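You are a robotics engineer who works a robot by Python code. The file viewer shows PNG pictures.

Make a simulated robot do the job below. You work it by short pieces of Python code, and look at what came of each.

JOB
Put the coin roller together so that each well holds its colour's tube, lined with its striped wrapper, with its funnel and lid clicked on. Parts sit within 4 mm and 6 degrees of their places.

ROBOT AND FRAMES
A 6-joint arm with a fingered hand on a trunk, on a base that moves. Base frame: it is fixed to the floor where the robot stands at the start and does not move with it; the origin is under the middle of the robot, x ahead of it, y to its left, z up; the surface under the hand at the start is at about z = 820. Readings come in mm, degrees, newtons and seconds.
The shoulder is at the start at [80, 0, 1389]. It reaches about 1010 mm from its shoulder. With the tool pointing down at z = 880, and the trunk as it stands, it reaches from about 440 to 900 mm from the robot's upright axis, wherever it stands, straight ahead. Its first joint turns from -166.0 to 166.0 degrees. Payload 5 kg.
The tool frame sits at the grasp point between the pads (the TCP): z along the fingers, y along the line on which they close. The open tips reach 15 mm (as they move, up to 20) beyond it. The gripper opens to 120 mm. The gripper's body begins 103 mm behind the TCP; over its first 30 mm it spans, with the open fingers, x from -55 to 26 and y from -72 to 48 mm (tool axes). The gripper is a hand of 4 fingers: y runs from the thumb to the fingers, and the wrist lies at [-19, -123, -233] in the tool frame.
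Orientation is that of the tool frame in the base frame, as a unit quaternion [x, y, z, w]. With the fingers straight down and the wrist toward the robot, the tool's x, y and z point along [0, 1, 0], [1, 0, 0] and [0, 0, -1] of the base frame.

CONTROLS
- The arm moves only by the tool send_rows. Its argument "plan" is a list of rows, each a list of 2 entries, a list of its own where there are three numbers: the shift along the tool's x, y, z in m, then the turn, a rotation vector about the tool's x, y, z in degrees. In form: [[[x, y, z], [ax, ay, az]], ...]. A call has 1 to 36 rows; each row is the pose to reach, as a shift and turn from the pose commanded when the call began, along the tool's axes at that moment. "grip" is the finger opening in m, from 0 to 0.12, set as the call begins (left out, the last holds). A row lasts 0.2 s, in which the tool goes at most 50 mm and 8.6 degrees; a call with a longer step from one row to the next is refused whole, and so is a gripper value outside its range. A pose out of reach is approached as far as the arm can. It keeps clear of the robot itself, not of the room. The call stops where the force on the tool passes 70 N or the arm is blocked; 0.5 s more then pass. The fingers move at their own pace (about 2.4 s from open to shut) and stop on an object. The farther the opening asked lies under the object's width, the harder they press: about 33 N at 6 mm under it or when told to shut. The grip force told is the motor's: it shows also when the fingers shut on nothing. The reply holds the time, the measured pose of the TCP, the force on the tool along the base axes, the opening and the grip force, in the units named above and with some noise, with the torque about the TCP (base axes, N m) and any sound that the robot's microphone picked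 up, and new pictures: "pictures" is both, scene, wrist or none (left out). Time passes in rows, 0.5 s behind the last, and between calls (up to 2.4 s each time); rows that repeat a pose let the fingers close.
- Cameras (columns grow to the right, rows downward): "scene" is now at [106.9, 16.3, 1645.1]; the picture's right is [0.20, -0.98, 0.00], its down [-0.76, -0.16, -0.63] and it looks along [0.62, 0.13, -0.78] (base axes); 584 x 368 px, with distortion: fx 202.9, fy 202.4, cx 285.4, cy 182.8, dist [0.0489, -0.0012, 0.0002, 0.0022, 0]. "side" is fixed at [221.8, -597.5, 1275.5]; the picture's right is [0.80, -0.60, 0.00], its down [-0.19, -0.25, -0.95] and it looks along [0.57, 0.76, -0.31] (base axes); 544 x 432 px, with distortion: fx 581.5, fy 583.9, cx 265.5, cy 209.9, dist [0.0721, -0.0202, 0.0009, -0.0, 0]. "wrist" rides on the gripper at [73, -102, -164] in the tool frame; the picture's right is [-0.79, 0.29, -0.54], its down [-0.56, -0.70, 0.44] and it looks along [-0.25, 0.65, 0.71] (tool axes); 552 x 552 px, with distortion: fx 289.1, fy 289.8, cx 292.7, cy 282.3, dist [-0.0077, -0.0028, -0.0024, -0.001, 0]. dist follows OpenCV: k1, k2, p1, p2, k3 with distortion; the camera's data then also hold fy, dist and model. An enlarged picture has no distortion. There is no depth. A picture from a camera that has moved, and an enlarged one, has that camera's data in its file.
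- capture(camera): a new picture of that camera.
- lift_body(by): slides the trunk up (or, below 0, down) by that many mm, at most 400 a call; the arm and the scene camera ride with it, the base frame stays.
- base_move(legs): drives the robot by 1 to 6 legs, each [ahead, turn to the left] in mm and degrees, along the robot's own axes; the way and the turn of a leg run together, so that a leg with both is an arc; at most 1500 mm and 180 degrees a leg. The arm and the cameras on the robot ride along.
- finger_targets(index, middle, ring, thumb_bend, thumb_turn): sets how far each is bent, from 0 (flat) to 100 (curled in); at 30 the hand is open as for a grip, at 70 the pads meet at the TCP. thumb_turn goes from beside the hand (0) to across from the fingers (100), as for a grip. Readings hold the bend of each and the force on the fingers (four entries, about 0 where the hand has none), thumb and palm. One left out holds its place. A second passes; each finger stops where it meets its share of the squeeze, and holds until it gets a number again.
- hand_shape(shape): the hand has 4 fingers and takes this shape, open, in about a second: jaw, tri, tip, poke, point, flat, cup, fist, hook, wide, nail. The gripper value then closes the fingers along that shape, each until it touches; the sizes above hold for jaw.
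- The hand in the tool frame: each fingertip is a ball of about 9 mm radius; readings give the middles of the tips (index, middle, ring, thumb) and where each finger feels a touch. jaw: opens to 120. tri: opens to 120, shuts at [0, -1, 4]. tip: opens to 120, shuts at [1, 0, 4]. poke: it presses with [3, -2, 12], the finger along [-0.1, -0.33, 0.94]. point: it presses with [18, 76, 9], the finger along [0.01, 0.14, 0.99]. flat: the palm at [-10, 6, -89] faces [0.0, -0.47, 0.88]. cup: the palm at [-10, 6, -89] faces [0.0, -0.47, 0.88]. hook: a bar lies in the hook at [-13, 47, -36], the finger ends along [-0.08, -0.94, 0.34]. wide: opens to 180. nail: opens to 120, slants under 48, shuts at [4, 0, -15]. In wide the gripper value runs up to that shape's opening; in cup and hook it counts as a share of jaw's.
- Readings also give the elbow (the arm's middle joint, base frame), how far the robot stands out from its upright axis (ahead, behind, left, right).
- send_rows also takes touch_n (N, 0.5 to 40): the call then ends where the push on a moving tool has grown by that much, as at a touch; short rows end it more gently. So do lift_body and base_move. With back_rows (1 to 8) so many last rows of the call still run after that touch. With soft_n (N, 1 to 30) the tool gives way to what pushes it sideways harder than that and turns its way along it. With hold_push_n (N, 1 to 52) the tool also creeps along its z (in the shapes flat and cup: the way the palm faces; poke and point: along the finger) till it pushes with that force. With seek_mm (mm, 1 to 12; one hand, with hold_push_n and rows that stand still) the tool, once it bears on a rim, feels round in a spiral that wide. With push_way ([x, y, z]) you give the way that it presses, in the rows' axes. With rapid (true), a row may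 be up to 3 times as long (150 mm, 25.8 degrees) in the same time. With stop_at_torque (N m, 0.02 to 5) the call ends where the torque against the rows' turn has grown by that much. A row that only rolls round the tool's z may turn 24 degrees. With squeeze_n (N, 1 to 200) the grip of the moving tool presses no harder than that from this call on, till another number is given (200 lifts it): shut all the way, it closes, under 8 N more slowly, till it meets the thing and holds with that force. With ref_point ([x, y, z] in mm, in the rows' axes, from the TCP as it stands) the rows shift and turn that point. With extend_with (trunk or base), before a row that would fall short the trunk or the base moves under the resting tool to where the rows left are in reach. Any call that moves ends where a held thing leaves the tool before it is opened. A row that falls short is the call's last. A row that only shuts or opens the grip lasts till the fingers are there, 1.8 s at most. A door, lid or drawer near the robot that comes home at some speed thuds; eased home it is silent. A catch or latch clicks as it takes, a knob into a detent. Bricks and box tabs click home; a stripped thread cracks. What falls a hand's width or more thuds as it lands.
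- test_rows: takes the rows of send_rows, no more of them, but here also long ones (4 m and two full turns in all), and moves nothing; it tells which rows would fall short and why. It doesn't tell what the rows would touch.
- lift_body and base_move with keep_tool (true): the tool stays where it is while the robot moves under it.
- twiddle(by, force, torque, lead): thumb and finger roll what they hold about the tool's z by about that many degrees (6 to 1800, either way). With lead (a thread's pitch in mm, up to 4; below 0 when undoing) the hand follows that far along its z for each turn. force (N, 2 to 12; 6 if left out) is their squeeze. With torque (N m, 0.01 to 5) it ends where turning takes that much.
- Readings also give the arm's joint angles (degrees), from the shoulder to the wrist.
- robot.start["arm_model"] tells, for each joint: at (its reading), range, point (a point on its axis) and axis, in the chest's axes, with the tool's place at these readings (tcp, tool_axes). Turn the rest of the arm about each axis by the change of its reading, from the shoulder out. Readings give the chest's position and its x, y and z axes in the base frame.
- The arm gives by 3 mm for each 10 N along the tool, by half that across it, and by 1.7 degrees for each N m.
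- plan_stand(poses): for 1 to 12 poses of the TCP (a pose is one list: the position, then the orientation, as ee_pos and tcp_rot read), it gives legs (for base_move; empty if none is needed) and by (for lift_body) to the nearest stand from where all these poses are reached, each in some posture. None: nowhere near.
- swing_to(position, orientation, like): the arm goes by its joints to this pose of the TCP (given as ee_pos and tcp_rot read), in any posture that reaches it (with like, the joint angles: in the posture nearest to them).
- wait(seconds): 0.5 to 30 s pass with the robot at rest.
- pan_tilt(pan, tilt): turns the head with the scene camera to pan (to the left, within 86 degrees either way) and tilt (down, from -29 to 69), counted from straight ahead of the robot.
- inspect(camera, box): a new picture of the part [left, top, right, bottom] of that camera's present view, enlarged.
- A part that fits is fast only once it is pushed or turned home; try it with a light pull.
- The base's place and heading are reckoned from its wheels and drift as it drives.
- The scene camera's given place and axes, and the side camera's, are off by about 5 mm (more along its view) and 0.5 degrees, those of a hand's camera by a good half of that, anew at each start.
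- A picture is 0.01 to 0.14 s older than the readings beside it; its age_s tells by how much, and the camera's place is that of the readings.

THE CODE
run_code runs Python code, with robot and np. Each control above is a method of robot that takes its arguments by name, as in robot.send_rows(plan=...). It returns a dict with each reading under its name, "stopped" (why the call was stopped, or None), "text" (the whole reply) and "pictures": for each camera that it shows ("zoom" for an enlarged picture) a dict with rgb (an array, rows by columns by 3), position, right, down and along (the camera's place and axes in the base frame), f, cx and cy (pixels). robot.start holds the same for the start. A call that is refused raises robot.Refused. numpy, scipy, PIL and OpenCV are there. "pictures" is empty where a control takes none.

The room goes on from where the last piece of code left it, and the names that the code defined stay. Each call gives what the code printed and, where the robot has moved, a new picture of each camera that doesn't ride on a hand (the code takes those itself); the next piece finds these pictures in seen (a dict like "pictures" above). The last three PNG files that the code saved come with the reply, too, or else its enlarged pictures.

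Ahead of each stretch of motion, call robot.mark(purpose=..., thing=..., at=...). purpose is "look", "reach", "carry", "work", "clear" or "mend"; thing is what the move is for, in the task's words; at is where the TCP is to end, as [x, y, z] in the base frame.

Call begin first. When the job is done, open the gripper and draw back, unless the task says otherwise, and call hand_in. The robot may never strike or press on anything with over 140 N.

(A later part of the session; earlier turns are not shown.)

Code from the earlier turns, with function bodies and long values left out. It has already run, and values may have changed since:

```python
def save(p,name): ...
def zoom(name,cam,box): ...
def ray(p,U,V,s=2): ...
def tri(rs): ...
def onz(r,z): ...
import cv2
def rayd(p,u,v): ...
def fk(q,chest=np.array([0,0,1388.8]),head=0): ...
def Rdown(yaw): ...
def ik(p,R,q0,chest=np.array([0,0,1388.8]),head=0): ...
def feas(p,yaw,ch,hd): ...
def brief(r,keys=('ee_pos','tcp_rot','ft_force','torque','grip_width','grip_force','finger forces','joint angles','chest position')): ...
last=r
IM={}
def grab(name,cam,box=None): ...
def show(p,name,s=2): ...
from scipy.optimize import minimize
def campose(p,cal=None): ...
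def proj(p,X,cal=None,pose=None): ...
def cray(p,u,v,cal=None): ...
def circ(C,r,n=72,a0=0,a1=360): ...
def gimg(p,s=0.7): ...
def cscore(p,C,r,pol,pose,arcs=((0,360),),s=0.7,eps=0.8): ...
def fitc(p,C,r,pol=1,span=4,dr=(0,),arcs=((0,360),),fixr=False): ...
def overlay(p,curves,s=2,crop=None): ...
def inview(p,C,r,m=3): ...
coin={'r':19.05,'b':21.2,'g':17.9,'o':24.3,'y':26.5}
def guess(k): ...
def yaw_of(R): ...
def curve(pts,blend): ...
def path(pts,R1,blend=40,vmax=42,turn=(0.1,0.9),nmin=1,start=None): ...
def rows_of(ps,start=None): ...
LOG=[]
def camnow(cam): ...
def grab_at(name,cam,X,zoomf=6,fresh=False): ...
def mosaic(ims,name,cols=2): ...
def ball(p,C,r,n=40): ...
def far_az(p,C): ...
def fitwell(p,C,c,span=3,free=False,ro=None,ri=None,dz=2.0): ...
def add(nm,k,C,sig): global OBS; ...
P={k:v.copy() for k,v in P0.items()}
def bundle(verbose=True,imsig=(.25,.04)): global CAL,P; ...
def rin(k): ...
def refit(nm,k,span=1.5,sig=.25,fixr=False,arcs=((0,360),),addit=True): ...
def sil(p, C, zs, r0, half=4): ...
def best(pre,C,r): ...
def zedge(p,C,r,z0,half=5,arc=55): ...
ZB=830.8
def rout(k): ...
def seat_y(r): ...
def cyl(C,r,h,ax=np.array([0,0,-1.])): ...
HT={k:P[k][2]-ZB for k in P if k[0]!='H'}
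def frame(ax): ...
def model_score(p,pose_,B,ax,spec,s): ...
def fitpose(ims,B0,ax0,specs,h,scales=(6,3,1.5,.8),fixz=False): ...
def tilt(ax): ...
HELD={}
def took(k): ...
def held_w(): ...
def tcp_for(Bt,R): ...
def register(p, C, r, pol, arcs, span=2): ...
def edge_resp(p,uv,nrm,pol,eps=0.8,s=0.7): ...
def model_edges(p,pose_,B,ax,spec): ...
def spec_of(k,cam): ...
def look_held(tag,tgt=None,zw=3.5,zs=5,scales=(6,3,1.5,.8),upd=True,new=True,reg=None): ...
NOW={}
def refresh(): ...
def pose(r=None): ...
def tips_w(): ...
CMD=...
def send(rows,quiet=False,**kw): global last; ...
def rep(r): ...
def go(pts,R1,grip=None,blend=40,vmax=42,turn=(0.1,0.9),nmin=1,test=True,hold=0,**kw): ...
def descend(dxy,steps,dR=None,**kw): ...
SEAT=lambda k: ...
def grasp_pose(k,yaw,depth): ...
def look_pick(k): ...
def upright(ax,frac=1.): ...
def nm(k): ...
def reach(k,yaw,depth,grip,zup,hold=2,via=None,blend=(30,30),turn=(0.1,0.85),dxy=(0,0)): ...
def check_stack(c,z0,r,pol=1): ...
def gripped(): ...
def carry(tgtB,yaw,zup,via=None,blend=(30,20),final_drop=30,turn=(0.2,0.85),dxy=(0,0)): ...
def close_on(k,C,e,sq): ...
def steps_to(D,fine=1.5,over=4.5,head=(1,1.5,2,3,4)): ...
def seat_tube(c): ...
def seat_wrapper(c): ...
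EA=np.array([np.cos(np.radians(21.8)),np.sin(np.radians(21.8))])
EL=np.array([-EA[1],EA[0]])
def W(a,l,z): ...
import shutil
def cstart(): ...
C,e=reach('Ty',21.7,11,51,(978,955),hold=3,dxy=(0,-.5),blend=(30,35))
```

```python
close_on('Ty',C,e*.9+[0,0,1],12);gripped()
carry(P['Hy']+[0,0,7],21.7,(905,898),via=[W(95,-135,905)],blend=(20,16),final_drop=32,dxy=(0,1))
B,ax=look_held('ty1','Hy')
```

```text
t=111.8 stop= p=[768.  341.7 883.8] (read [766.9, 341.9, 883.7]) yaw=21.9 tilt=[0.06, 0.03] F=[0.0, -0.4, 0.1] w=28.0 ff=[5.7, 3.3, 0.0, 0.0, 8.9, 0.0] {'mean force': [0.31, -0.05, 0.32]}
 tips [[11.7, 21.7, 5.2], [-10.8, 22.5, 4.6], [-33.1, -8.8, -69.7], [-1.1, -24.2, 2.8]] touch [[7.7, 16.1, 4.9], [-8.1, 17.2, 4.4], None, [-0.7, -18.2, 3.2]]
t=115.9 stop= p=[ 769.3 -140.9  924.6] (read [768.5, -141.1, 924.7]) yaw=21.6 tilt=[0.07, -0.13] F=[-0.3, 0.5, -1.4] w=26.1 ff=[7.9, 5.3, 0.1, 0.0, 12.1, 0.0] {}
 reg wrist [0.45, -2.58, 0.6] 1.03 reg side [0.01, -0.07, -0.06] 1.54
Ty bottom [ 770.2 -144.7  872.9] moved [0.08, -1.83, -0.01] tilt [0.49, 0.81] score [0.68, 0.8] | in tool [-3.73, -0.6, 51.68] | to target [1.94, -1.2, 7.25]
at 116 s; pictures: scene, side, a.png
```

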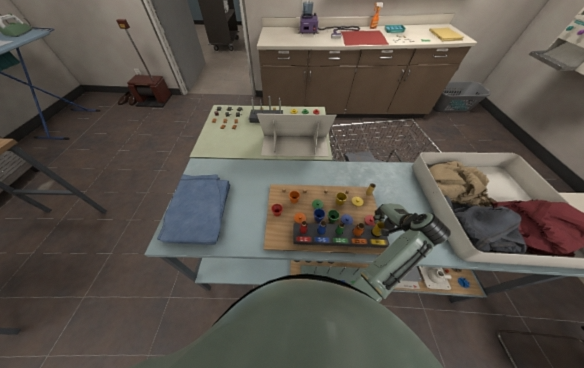

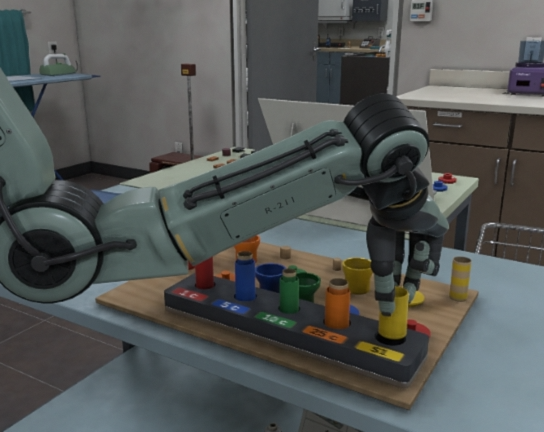

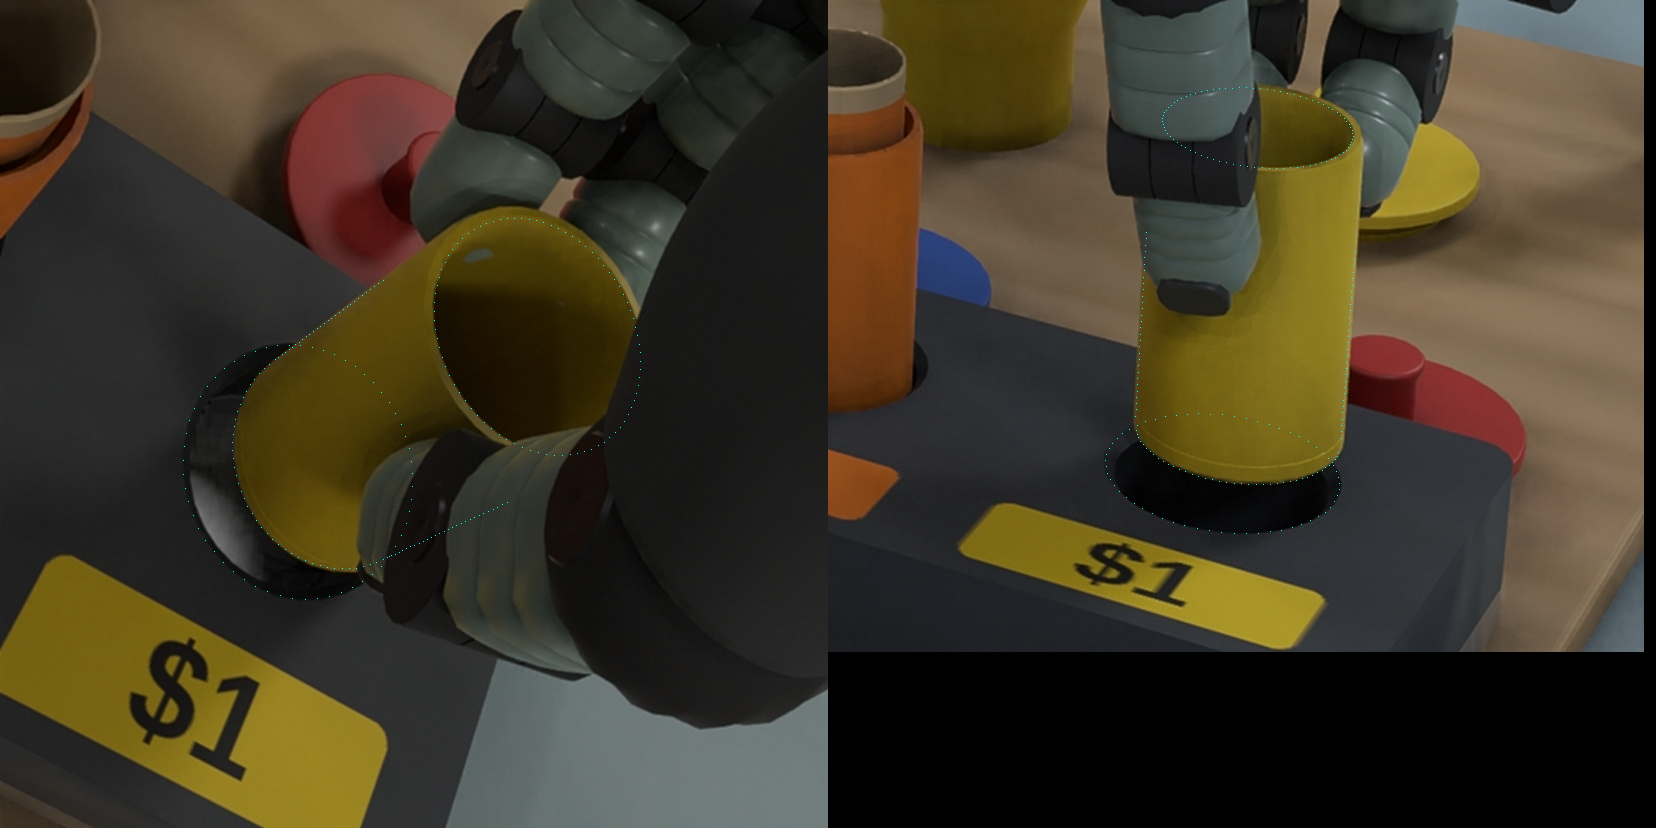

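```python
seat_tube('y')
assert abs(held_w()[0][2]-841)<2.5
shutil.copy('a.png','b.png')
C,e=reach('Wy',-8,6,47,(950,945),hold=2,dxy=(-2.5,0),blend=(22,22),turn=(.2,.8))
print(last['joint angles'],last['chest position'])
```

```text
t=119.2 stop=stopped in row 14: the force on the tool changed by as much  p=[ 767.  -140.4  894.1] (read [768.0, -139.2, 893.0]) yaw=21.6 tilt=[0.79, 0.64] F=[-0.2, 0.0, 1.6] w=26.2 ff=[8.1, 5.4, 0.0, 0.0, 12.3, 0.0] {}
foot z 842.4
y top z 902.2 score 0.56
expected top 901.2
t=123.3 stop= p=[997.8 -82.1 895.8] (read [996.7, -80.5, 896.5]) yaw=-7.8 tilt=[-0.18, 0.21] F=[0.8, 0.1, 0.3] w=46.3 ff=[0.1, 0.0, 0.1, 0.0, 0.0, 0.0] {}
Wy seen at [1000.6  -84.7  898.9] vs map [-2.1 -0.6] score 0.96 hand should shift [ 1.4 -1. ] tip depth [8.4 8.5 6.6]
[22.4, 45.3, 0.0, 41.9, 2.1, -50.5, -3.3] [151.9, 16.0, 1445.0]
at 123 s; pictures: scene, side, b.png, a.png
```

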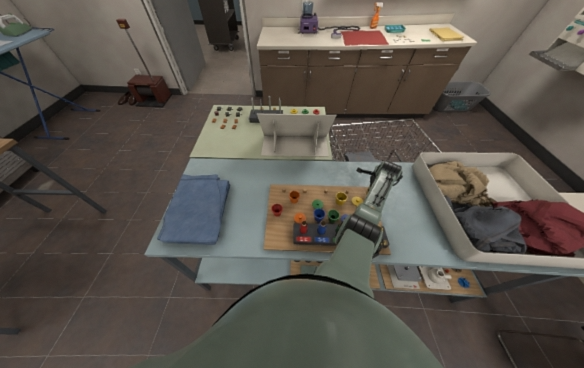

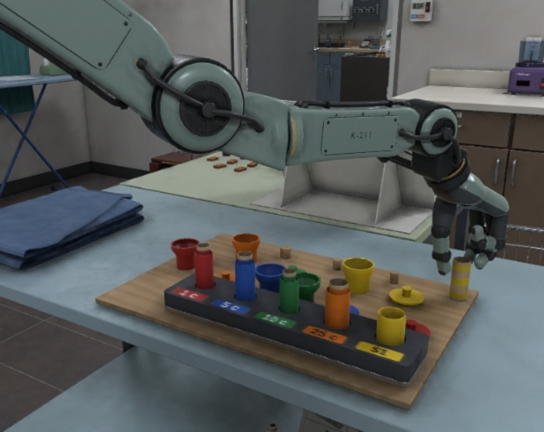

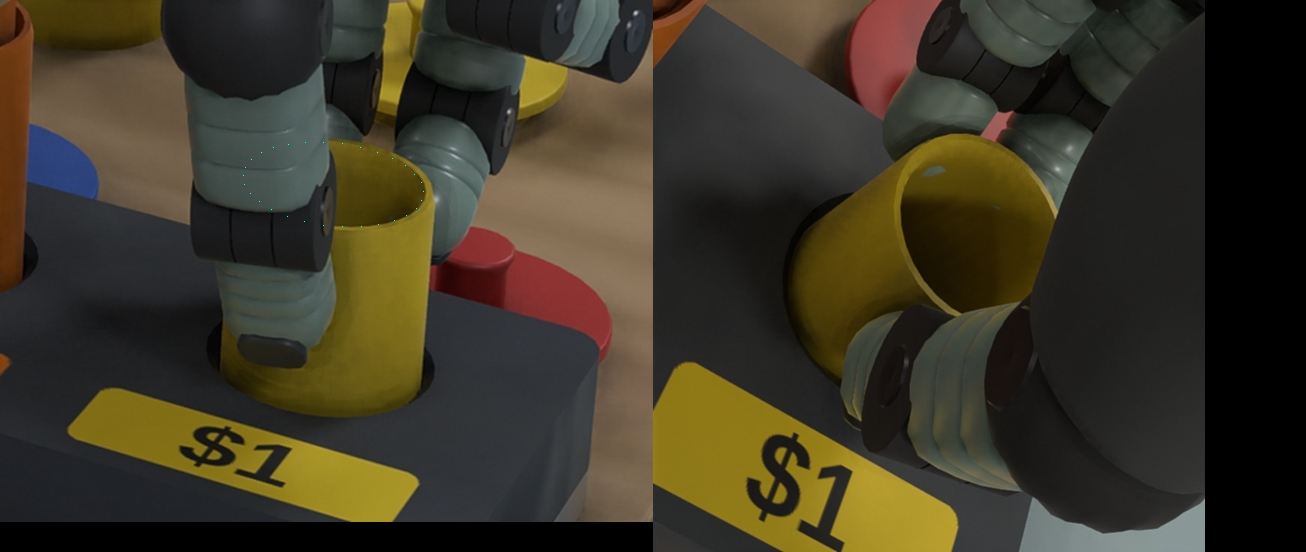

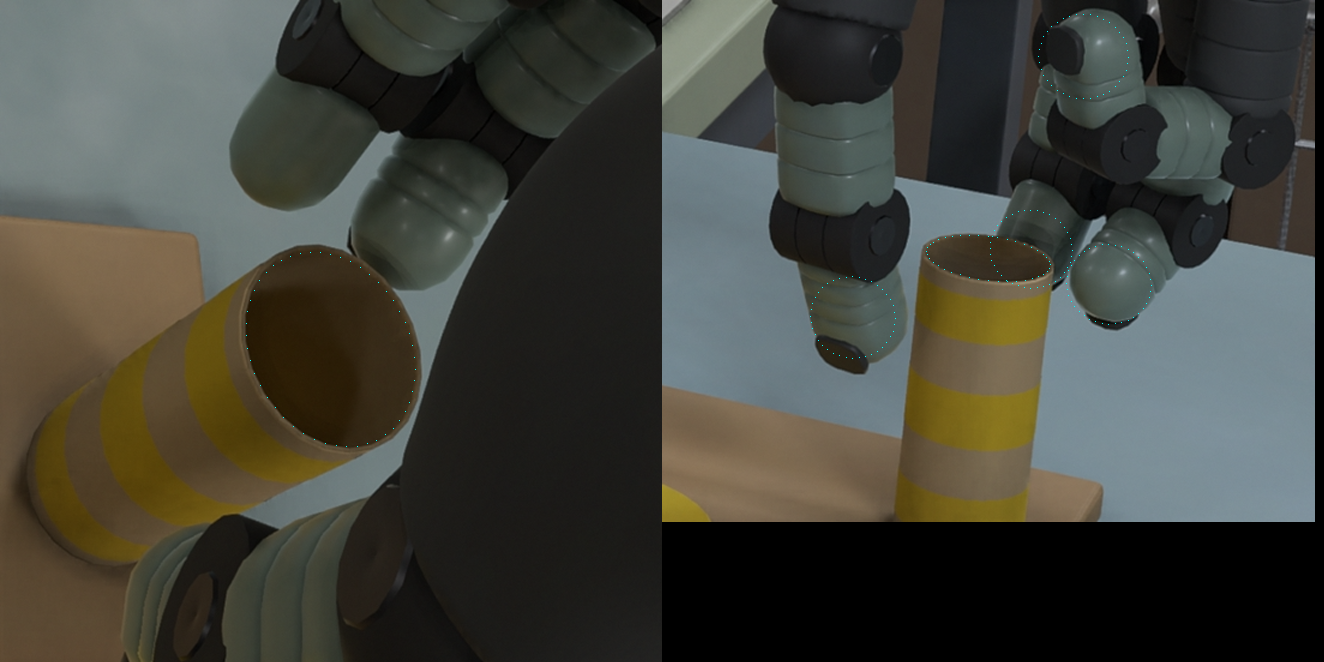

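```python
close_on('Wy',C,e+[0,0,1],6);gripped()
carry(P['ty']+[0,0,7],-8,(920,928),blend=(30,18),final_drop=55,dxy=(-.5,1))
B,ax=look_held('wy1','ty',reg=(P['ty'],rin('Ty'),1,100))
```

```text
t=125.2 stop= p=[998.2 -83.2 897.1] (read [998.7, -81.6, 897.2]) yaw=-7.8 tilt=[-0.11, 0.09] F=[-0.6, 0.2, 0.4] w=21.2 ff=[3.1, 3.6, 0.0, 0.0, 6.2, 0.0] {'mean force': [0.24, -0.26, 0.1]}
 tips [[10.6, 15.7, 5.1], [-10.4, 19.8, 4.7], [-33.7, -7.4, -73.3], [0.2, -22.1, 3.2]] touch [[5.6, 10.3, 5.5], [-9.6, 12.9, 5.0], None, [-2.2, -14.9, 2.4]]
t=127.9 stop= p=[ 767.9 -143.1  971.6] (read [769.5, -142.1, 971.6]) yaw=-7.9 tilt=[0.08, -0.15] F=[-0.1, 0.2, -0.6] w=21.1 ff=[3.2, 3.7, 0.0, 0.1, 6.0, 0.0] {}
 reg wrist [1.65, -0.85, 0.97] 1.79 reg side [-0.44, -0.25, -0.93] 1.88
Wy bottom [ 769.9 -144.7  906.9] moved [2.12, 0.47, -0.06] tilt [0.13, -2.77] score [1.02, 1.14] | in tool [-1.24, 2.03, 64.7] | to target [1.65, -1.27, 5.74]
at 128 s; pictures: scene, side, a.png
```

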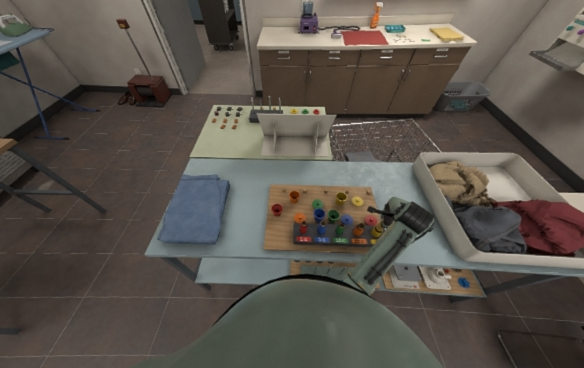

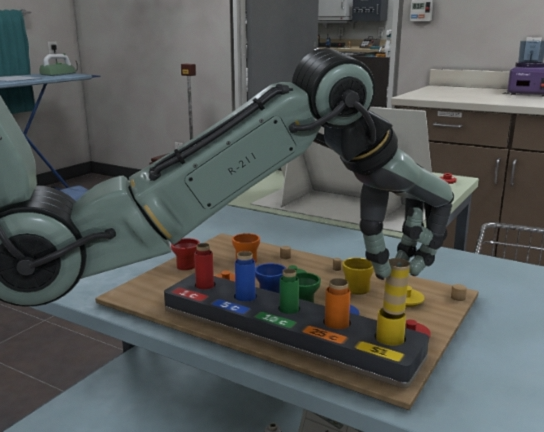

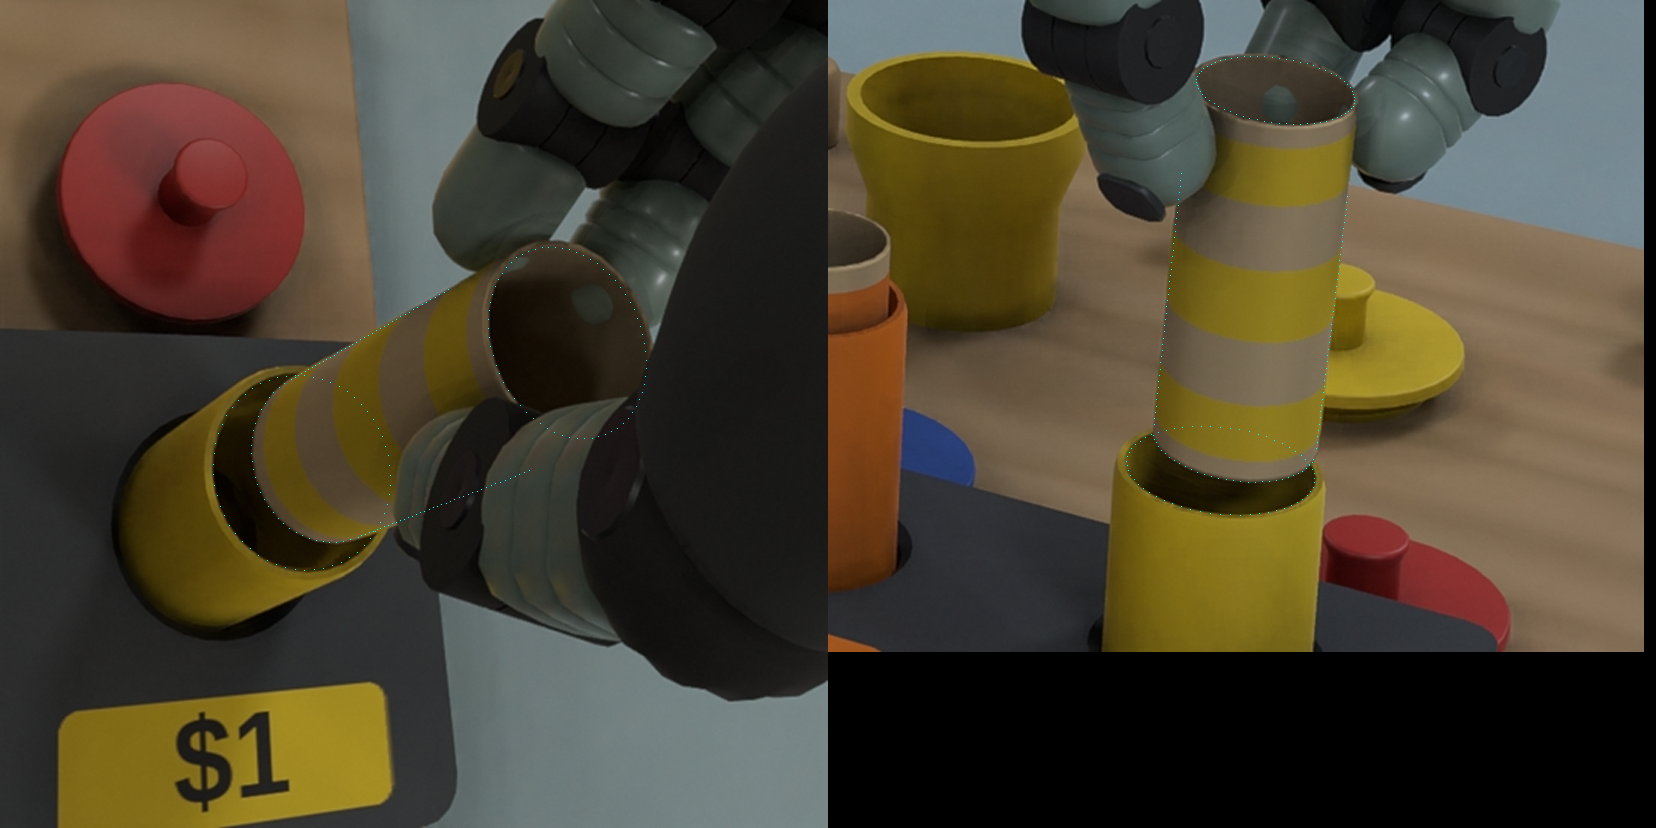

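```python
seat_wrapper('y')
print([l['fingertips'] for l in LOG if 'fingertips' in l][-1])
for n in ['w1_Fg','tg1_w']: pass
p=grab_at('fb_in','scene',P['Fb']-[0,0,20],6,fresh=True);q=dict(p);q['rgb']=np.clip(p['rgb'].astype(float)*2.2,0,255).astype(np.uint8);show(q,'b',2)
p=dict(IM['wb1_w']);p2=dict(IM['wg1_w'])
mosaic([np.clip(cv2.resize(p['rgb'][40:260,120:340],None,fx=3,fy=3,interpolation=cv2.INTER_CUBIC).astype(float)*3,0,255).astype(np.uint8),np.clip(cv2.resize(p2['rgb'][10:230,90:310],None,fx=3,fy=3,interpolation=cv2.INTER_CUBIC).astype(float)*3,0,255).astype(np.uint8)],'c')
```

```text
t=131.5 stop= p=[ 765.7 -137.9  917.4] (read [767.5, -138.3, 917.4]) yaw=-7.9 tilt=[-0.06, -2.79] F=[-0.1, -0.3, 0.1] w=18.7 ff=[2.0, 4.0, 0.0, 0.0, 5.8, 0.0] {}
foot z 852.8
[[12.3, 15.7, 4.7], [-12.7, 18.6, 5.4], [-32.6, -4.6, -78.0], [0.0, -22.6, 3.7]]
at 132 s; pictures: scene, side, a.png, b.png, c.png
```

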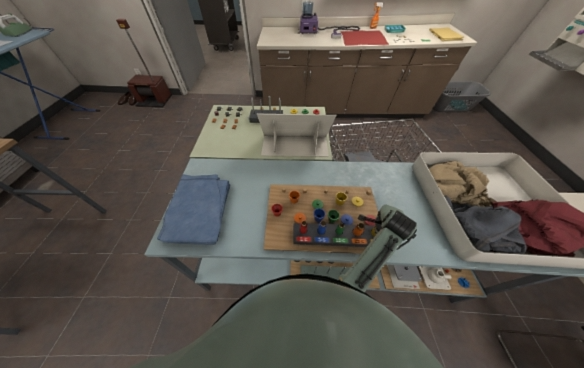

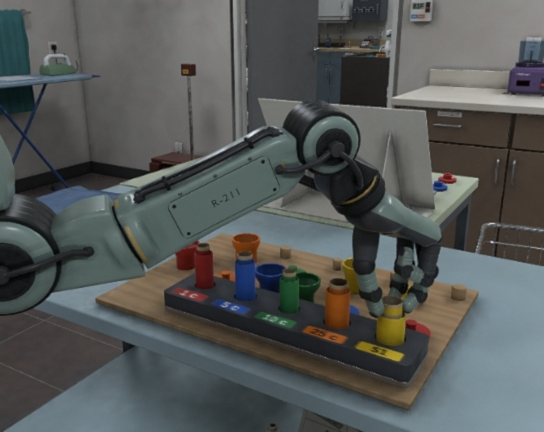

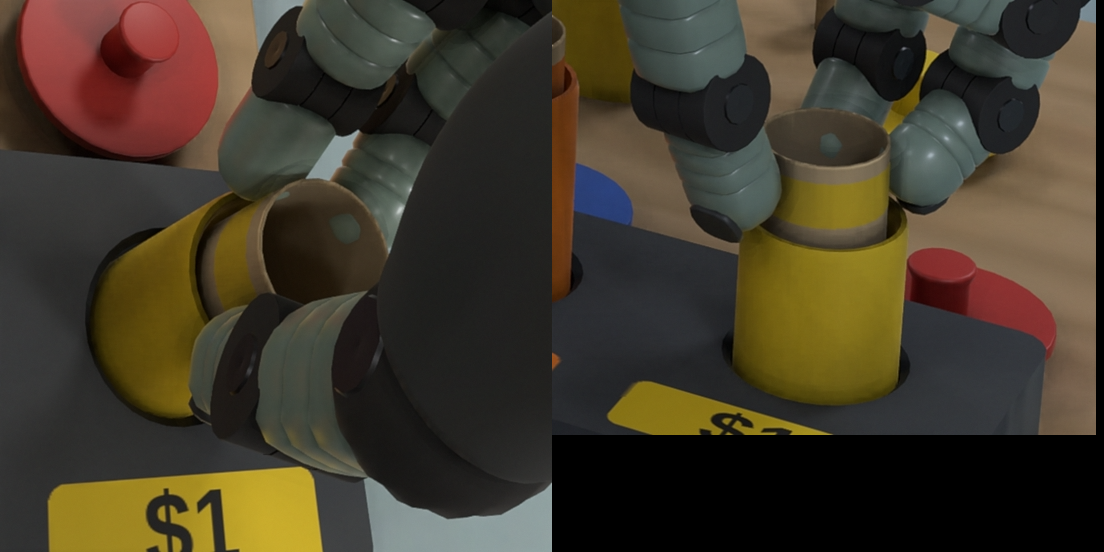

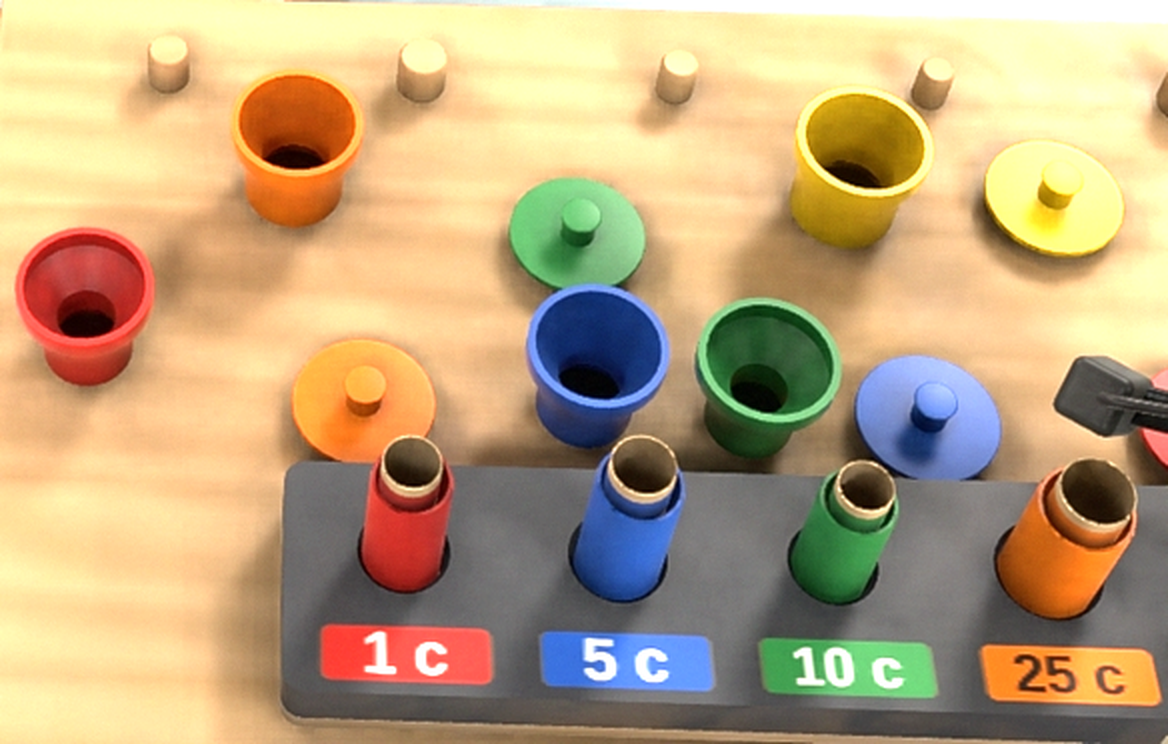

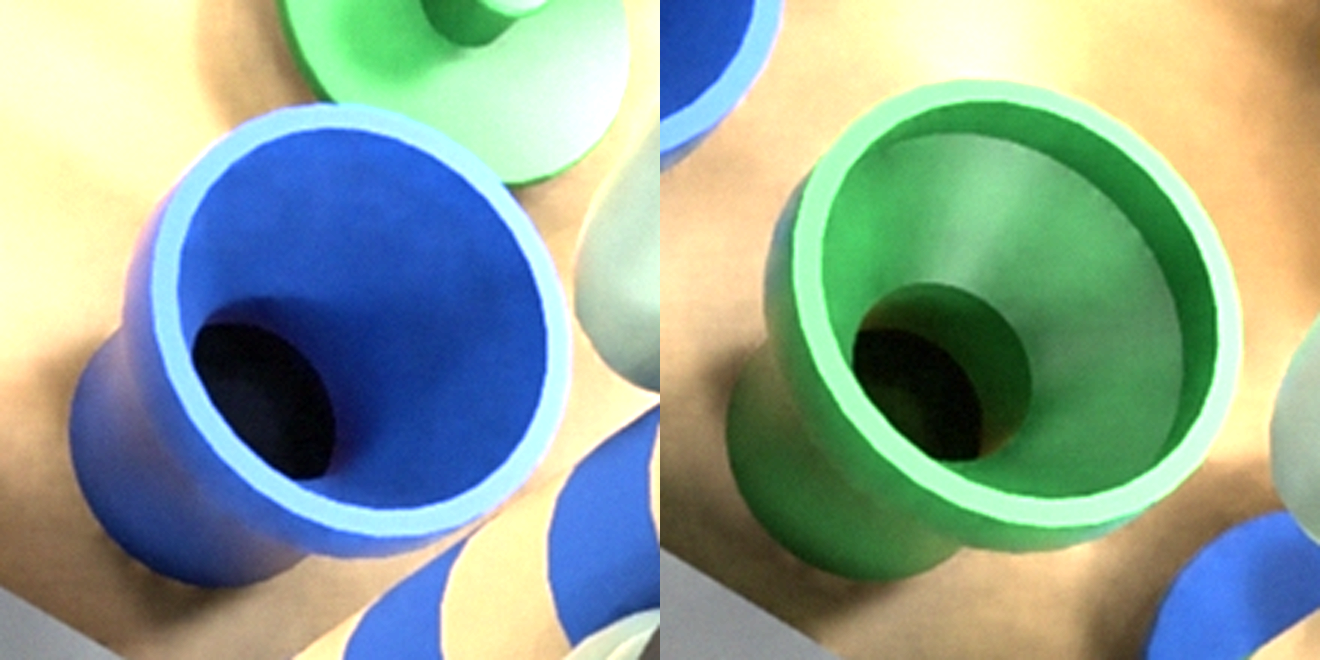

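```python
p=IM['s1_3'];print('block back edge a =',[((onz(cray(p,u/2,v/2),865.7)[:2]-P['Hg'][:2])@EA).round(1) for u,v in [(100,311),(800,333)]])
SEAT=lambda k:np.array([-1.3,seat_y(rout(k))-(.5 if k[0]=='F' else 0),0])
C,e=reach('Fb',-8,4,70,(968,960),hold=3,dxy=(-.5,0),via=[W(95,-30,968)],blend=(25,30))
mosaic([check_stack('y',914,rin('Wy'))],'c',1)
```

```text
block back edge a = [np.float64(34.1), np.float64(34.5)]
t=136.2 stop= p=[753.5 112.1 880.1] (read [754.0, 111.5, 879.8]) yaw=-8.0 tilt=[-0.16, -0.15] F=[-0.2, 0.4, 5.4] w=69.5 ff=[0.0, 0.0, 0.0, 0.0, 5.3, 0.1] {}
Fb seen at [755.8 109.3 878. ] vs map [1.  0.6] score 0.6 hand should shift [ 1.9 -1.3] tip depth [3.  3.1 1. ]
y top z 914.0 score 1.44
at 136 s; pictures: scene, side, a.png, c.png
```

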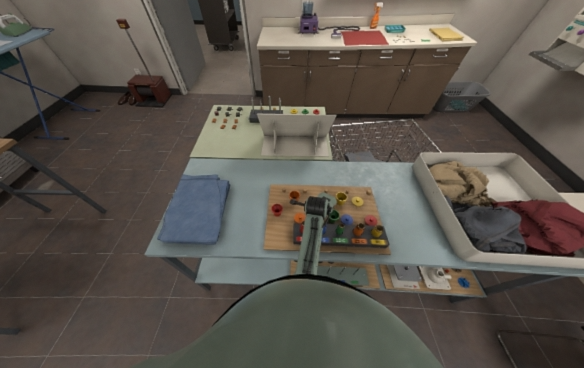

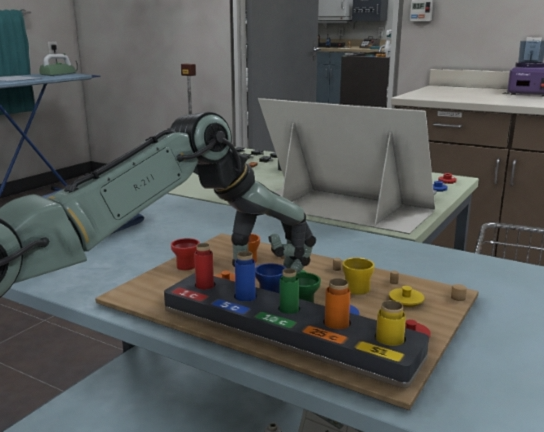

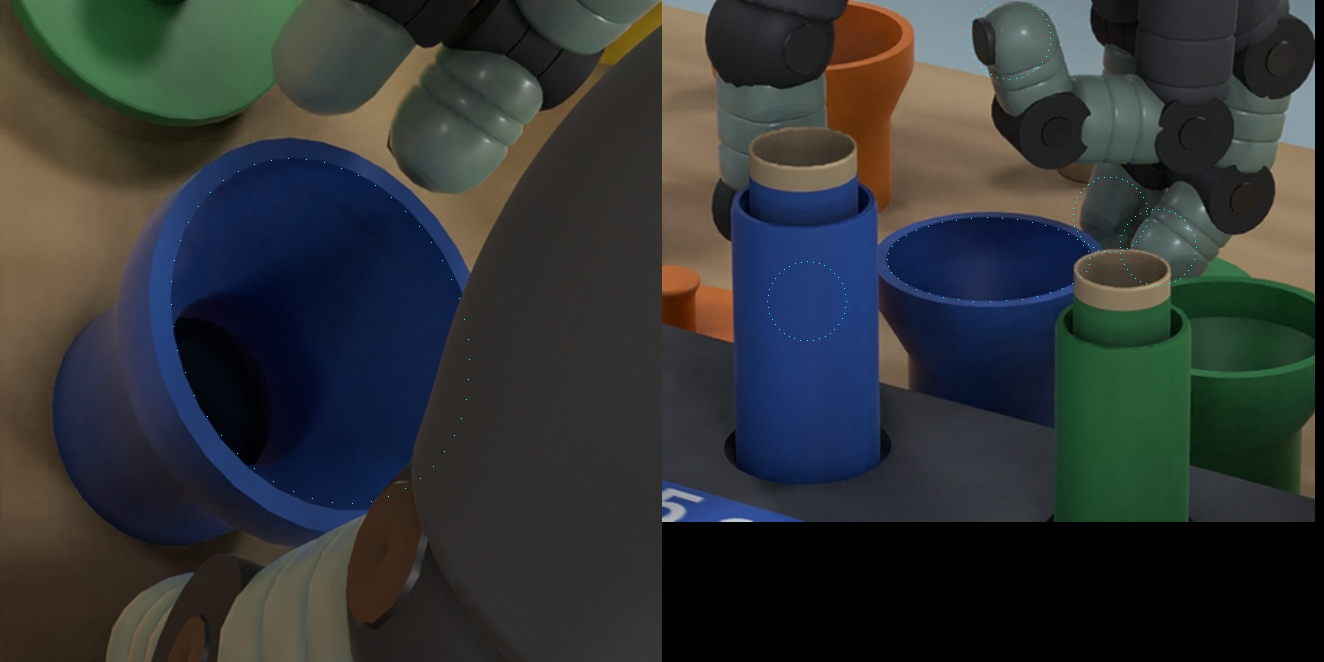

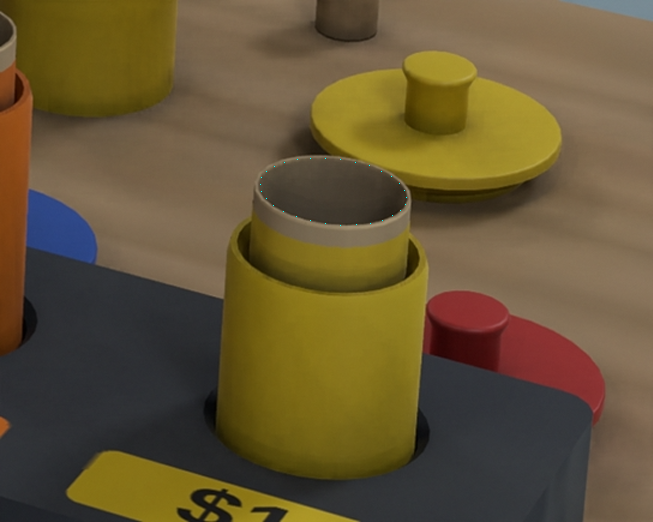

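```python
print(last.get('touch'),last['fingertips'],last['torque'])
p,R=pose()
for t in last.get('touch') or []:
    if t is not None:
        X=p+R@np.array(t);print(X,'a,l',(X[:2]-P['Hg'][:2])@EA,(X[:2]-P['Hg'][:2])@EL)
T=tips_w()[3];print('thumb',T,(T[:2]-P['Hg'][:2])@EA,(T[:2]-P['Hg'][:2])@EL)
a=grab_at('x','wrist',T,3.5);show(a,'a',1.5)
```

```text
[None, None, None, [-5.1, -50.3, 13.9]] [[11.2, 43.2, 5.0], [-10.7, 43.4, 5.2], [-33.3, -9.4, -65.2], [-1.5, -44.8, 3.3]] [0.01, 0.27, -0.01]
[702.9 114.  866.4] a,l 35.31598049444618 106.12065513198256
thumb [708.9 116.8 876.9] 41.91648856294886 106.52140010027958
at 136 s; pictures: a.png
```

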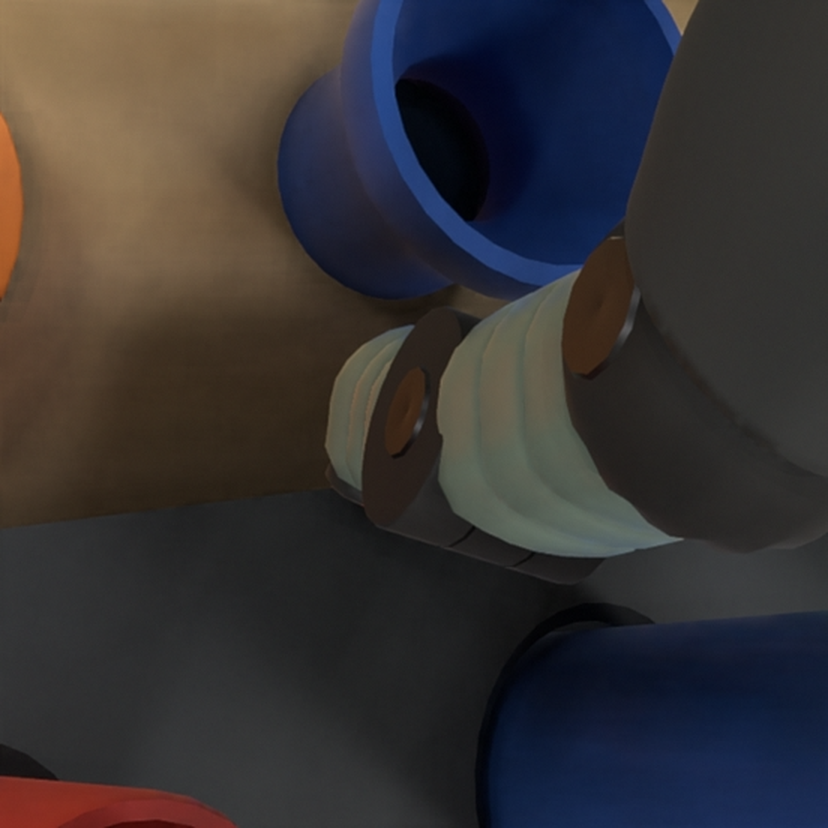

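```python
close_on('Fb',C,np.array([2.1,-1.0,0]),28);gripped()
print('tip depth',P['Fb'][2]-tips_w()[[0,1,3],2],last['grip_force'])
def spec_of(k,cam):
    c=k[1];h=HT[k]
    if k[0]=='T': r=rout(k);return [('sil',r,2,h-22,c,1),('arc',r,0.8 if cam=='wrist' else .5,-80,80,c,1.5),('arc',rin(k),h,-180,180,1,.6)]
    if k[0]=='F':
        r=coin[c]/2+8.3
        return [('sil',r,1,16 if cam=='wrist' else 22,0,1),('arc',r,0,-85,85,0,1.2),('arc',23.7,h,-180,180,1,.7),('sil',27,h-7.5,h-.5,0,1),('arc',26.9,h,100,260,0,.5)]
    if k[0]=='L':
        return [('arc',27.4,h-14,-180,180,0,1),('arc',27.4,h-17,-80,80,0,.6),('arc',8.2,h,-180,180,0,.7)]
HELD['B']=pose()[1].T@(np.array([*C[:2],ZB])-pose()[0])
B,ax=look_held('fb0',None,zw=3.2,zs=5.5,scales=(4,2,.8))
```

```text
t=137.7 stop= p=[754.6 109.8 878.6] (read [755.2, 109.9, 878.2]) yaw=-8.1 tilt=[-0.08, -0.11] F=[-0.5, 0.8, 0.5] w=44.2 ff=[6.3, 7.6, 0.0, 0.0, 13.7, 0.0] {'mean force': [0.26, -0.09, 0.31]}
 tips [[12.3, 28.7, 4.3], [-10.7, 30.0, 5.1], [-33.8, -8.1, -67.2], [0.2, -34.7, 3.7]] touch [[8.4, 22.8, 5.0], [-9.9, 23.2, 4.9], None, [-1.4, -27.4, 4.8]]
tip depth [3.7 4.5 3. ] 28.1
Fb bottom [753.6 108.  831.1] moved [-2.21, -1.3, 0.32] tilt [-0.27, 0.17] score [0.62, 0.75] | in tool [-1.73, -0.66, 47.48]
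at 138 s; pictures: scene, side, a.png
```

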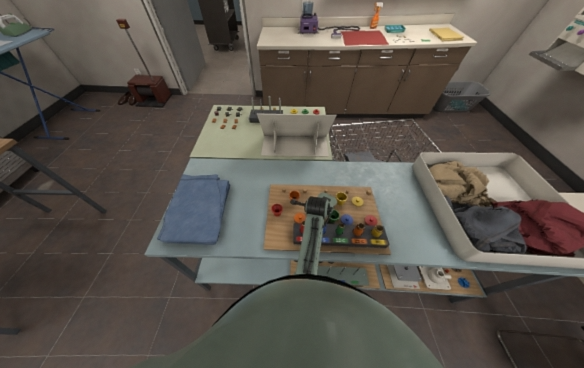

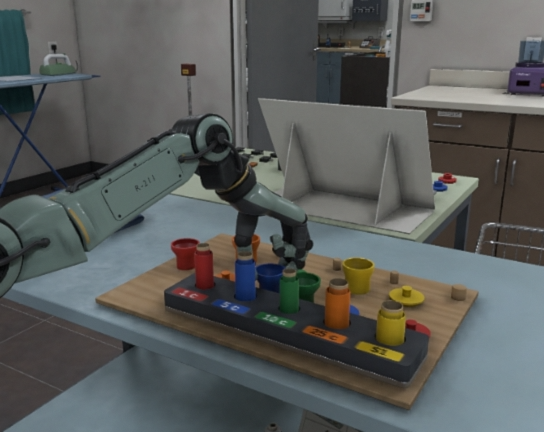

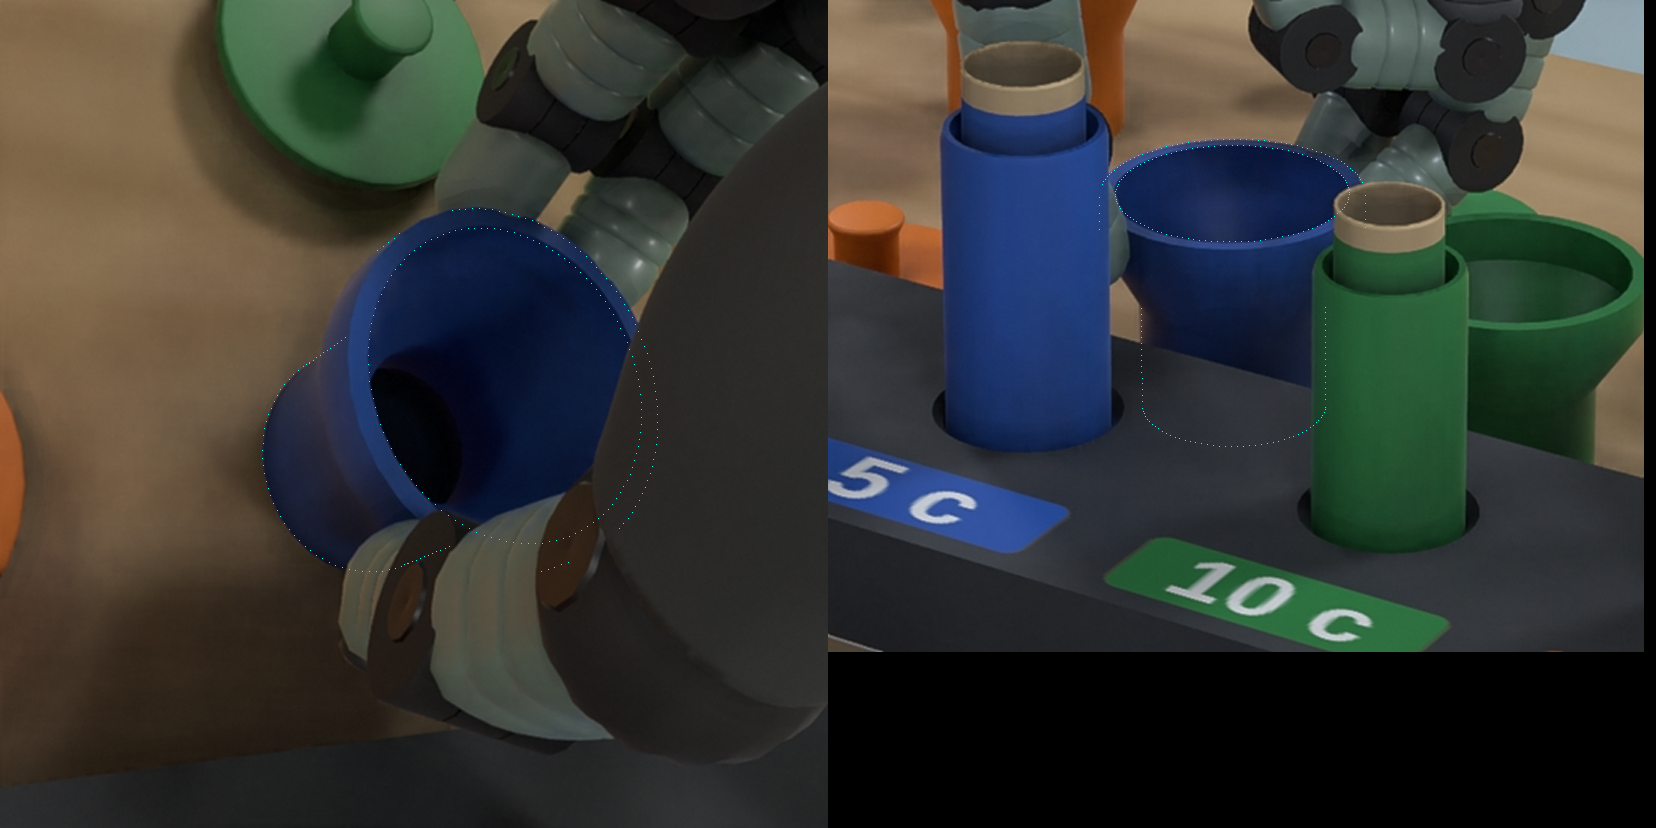

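```python
def tube_reg(p,c,show_=None):
    # sideways offset and lean of the standing tube in this picture; shift the camera so that the tube's top falls on its nominal place
    po=campose(p);H=P['H'+c];top=P['t'+c][2];r=rout('T'+c)
    d=(H-po[0])*[1,1,0];d/=np.linalg.norm(d);l=np.array([-d[1],d[0],0]);L=top-H[2]
    sp=[('sil',r,2,L-1.5,0,1)]
    def sc(x,s):
        B=H+l*x[0];ax=np.array([0,0,L])+l*(x[1]-x[0]);return model_score(p,po,B,ax/np.linalg.norm(ax),sp,s)
    g=np.arange(-3.5,3.6,.35);x=np.array(max((sc([a,a+b],1.5),a,a+b) for a in g for b in np.arange(-2,2.1,.5))[1:])
    res=minimize(lambda x:-sc(x,.8),x,method='Nelder-Mead',options=dict(xatol=.02,fatol=1e-4,initial_simplex=np.vstack([x,x+np.eye(2)*.3])));x=res.x
    q=dict(p);q['position']=np.array(p['position'])-l*x[1]
    ax=np.array([0,0,L])+l*(x[1]-x[0]);ed=model_edges(q,campose(q),H+l*(x[0]-x[1]),ax/np.linalg.norm(ax),sp)[0]
    print(' tube in',p['cam'],'foot/top offset',x.round(2).tolist(),'score',round(-res.fun,2))
    return q,ed
def look_funnel(tag,new=True):
    k=HELD['k'];c=k[1];B,ax=held_w()
    if new:
        camnow('wrist');camnow('side')
        grab_at(tag+'_w','wrist',B-[0,0,-2],2.8);grab_at(tag+'_s','side',B-[0,0,10],4.2)
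    ims=[];eds=[]
    for n in ('_w','_s'):
        p=IM[tag+n];az=far_az(p,P['H'+c])+180
        p,e,s=register(p,P['H'+c],rin('H'+c),1,((az-80,az+80),),3);print(' well in',p['cam'],e.round(2).tolist(),round(s,2))
        q,ed=tube_reg(p,c);ims.append(q);eds.append(ed)
    sp=[spec_of(k,'wrist'),spec_of(k,'side')]
    B1,ax1,sc=fitpose(ims,B,ax,sp,HT[k],(6,3,1.5,.8));p,R=pose()
    print(k,'foot',B1,'moved',(B1-B).round(2).tolist(),'tilt',tilt(ax1),'score',np.array(sc).tolist(),'| to tube top',(B1-P['t'+c]).round(2).tolist())
    HELD.update(B=R.T@(B1-p),ax=R.T@ax1)
    mosaic([overlay(q,[model_edges(q,campose(q),B1,ax1,s_)[0],ed],1.5) for q,s_,ed in zip(ims,sp,eds)],'a')
carry(P['tb']+[0,0,17.5],-8,(956,956),blend=(25,14),final_drop=30,dxy=(0,0))
look_funnel('fb1')
```

```text
t=139.7 stop= p=[682.3  75.6 987.7] (read [681.5, 75.0, 988.0]) yaw=-8.1 tilt=[-0.05, -0.09] F=[0.1, 0.7, 0.1] w=38.4 ff=[11.2, 14.6, 0.0, 0.1, 24.9, 0.1] {}
 well in wrist [0.44, -1.53, 0.6] 1.53
 tube in wrist foot/top offset [-0.36, -0.52] score 0.93
 well in side [0.05, 0.03, 0.1] 0.98
 tube in side foot/top offset [-0.07, -0.12] score 1.23
Fb foot [680.9  70.6 941.9] moved [-0.47, -3.31, 1.67] tilt [0.63, -0.91] score [0.44, 1.23] | to tube top [0.7, -4.65, 18.75]
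at 140 s; pictures: scene, side, a.png
```

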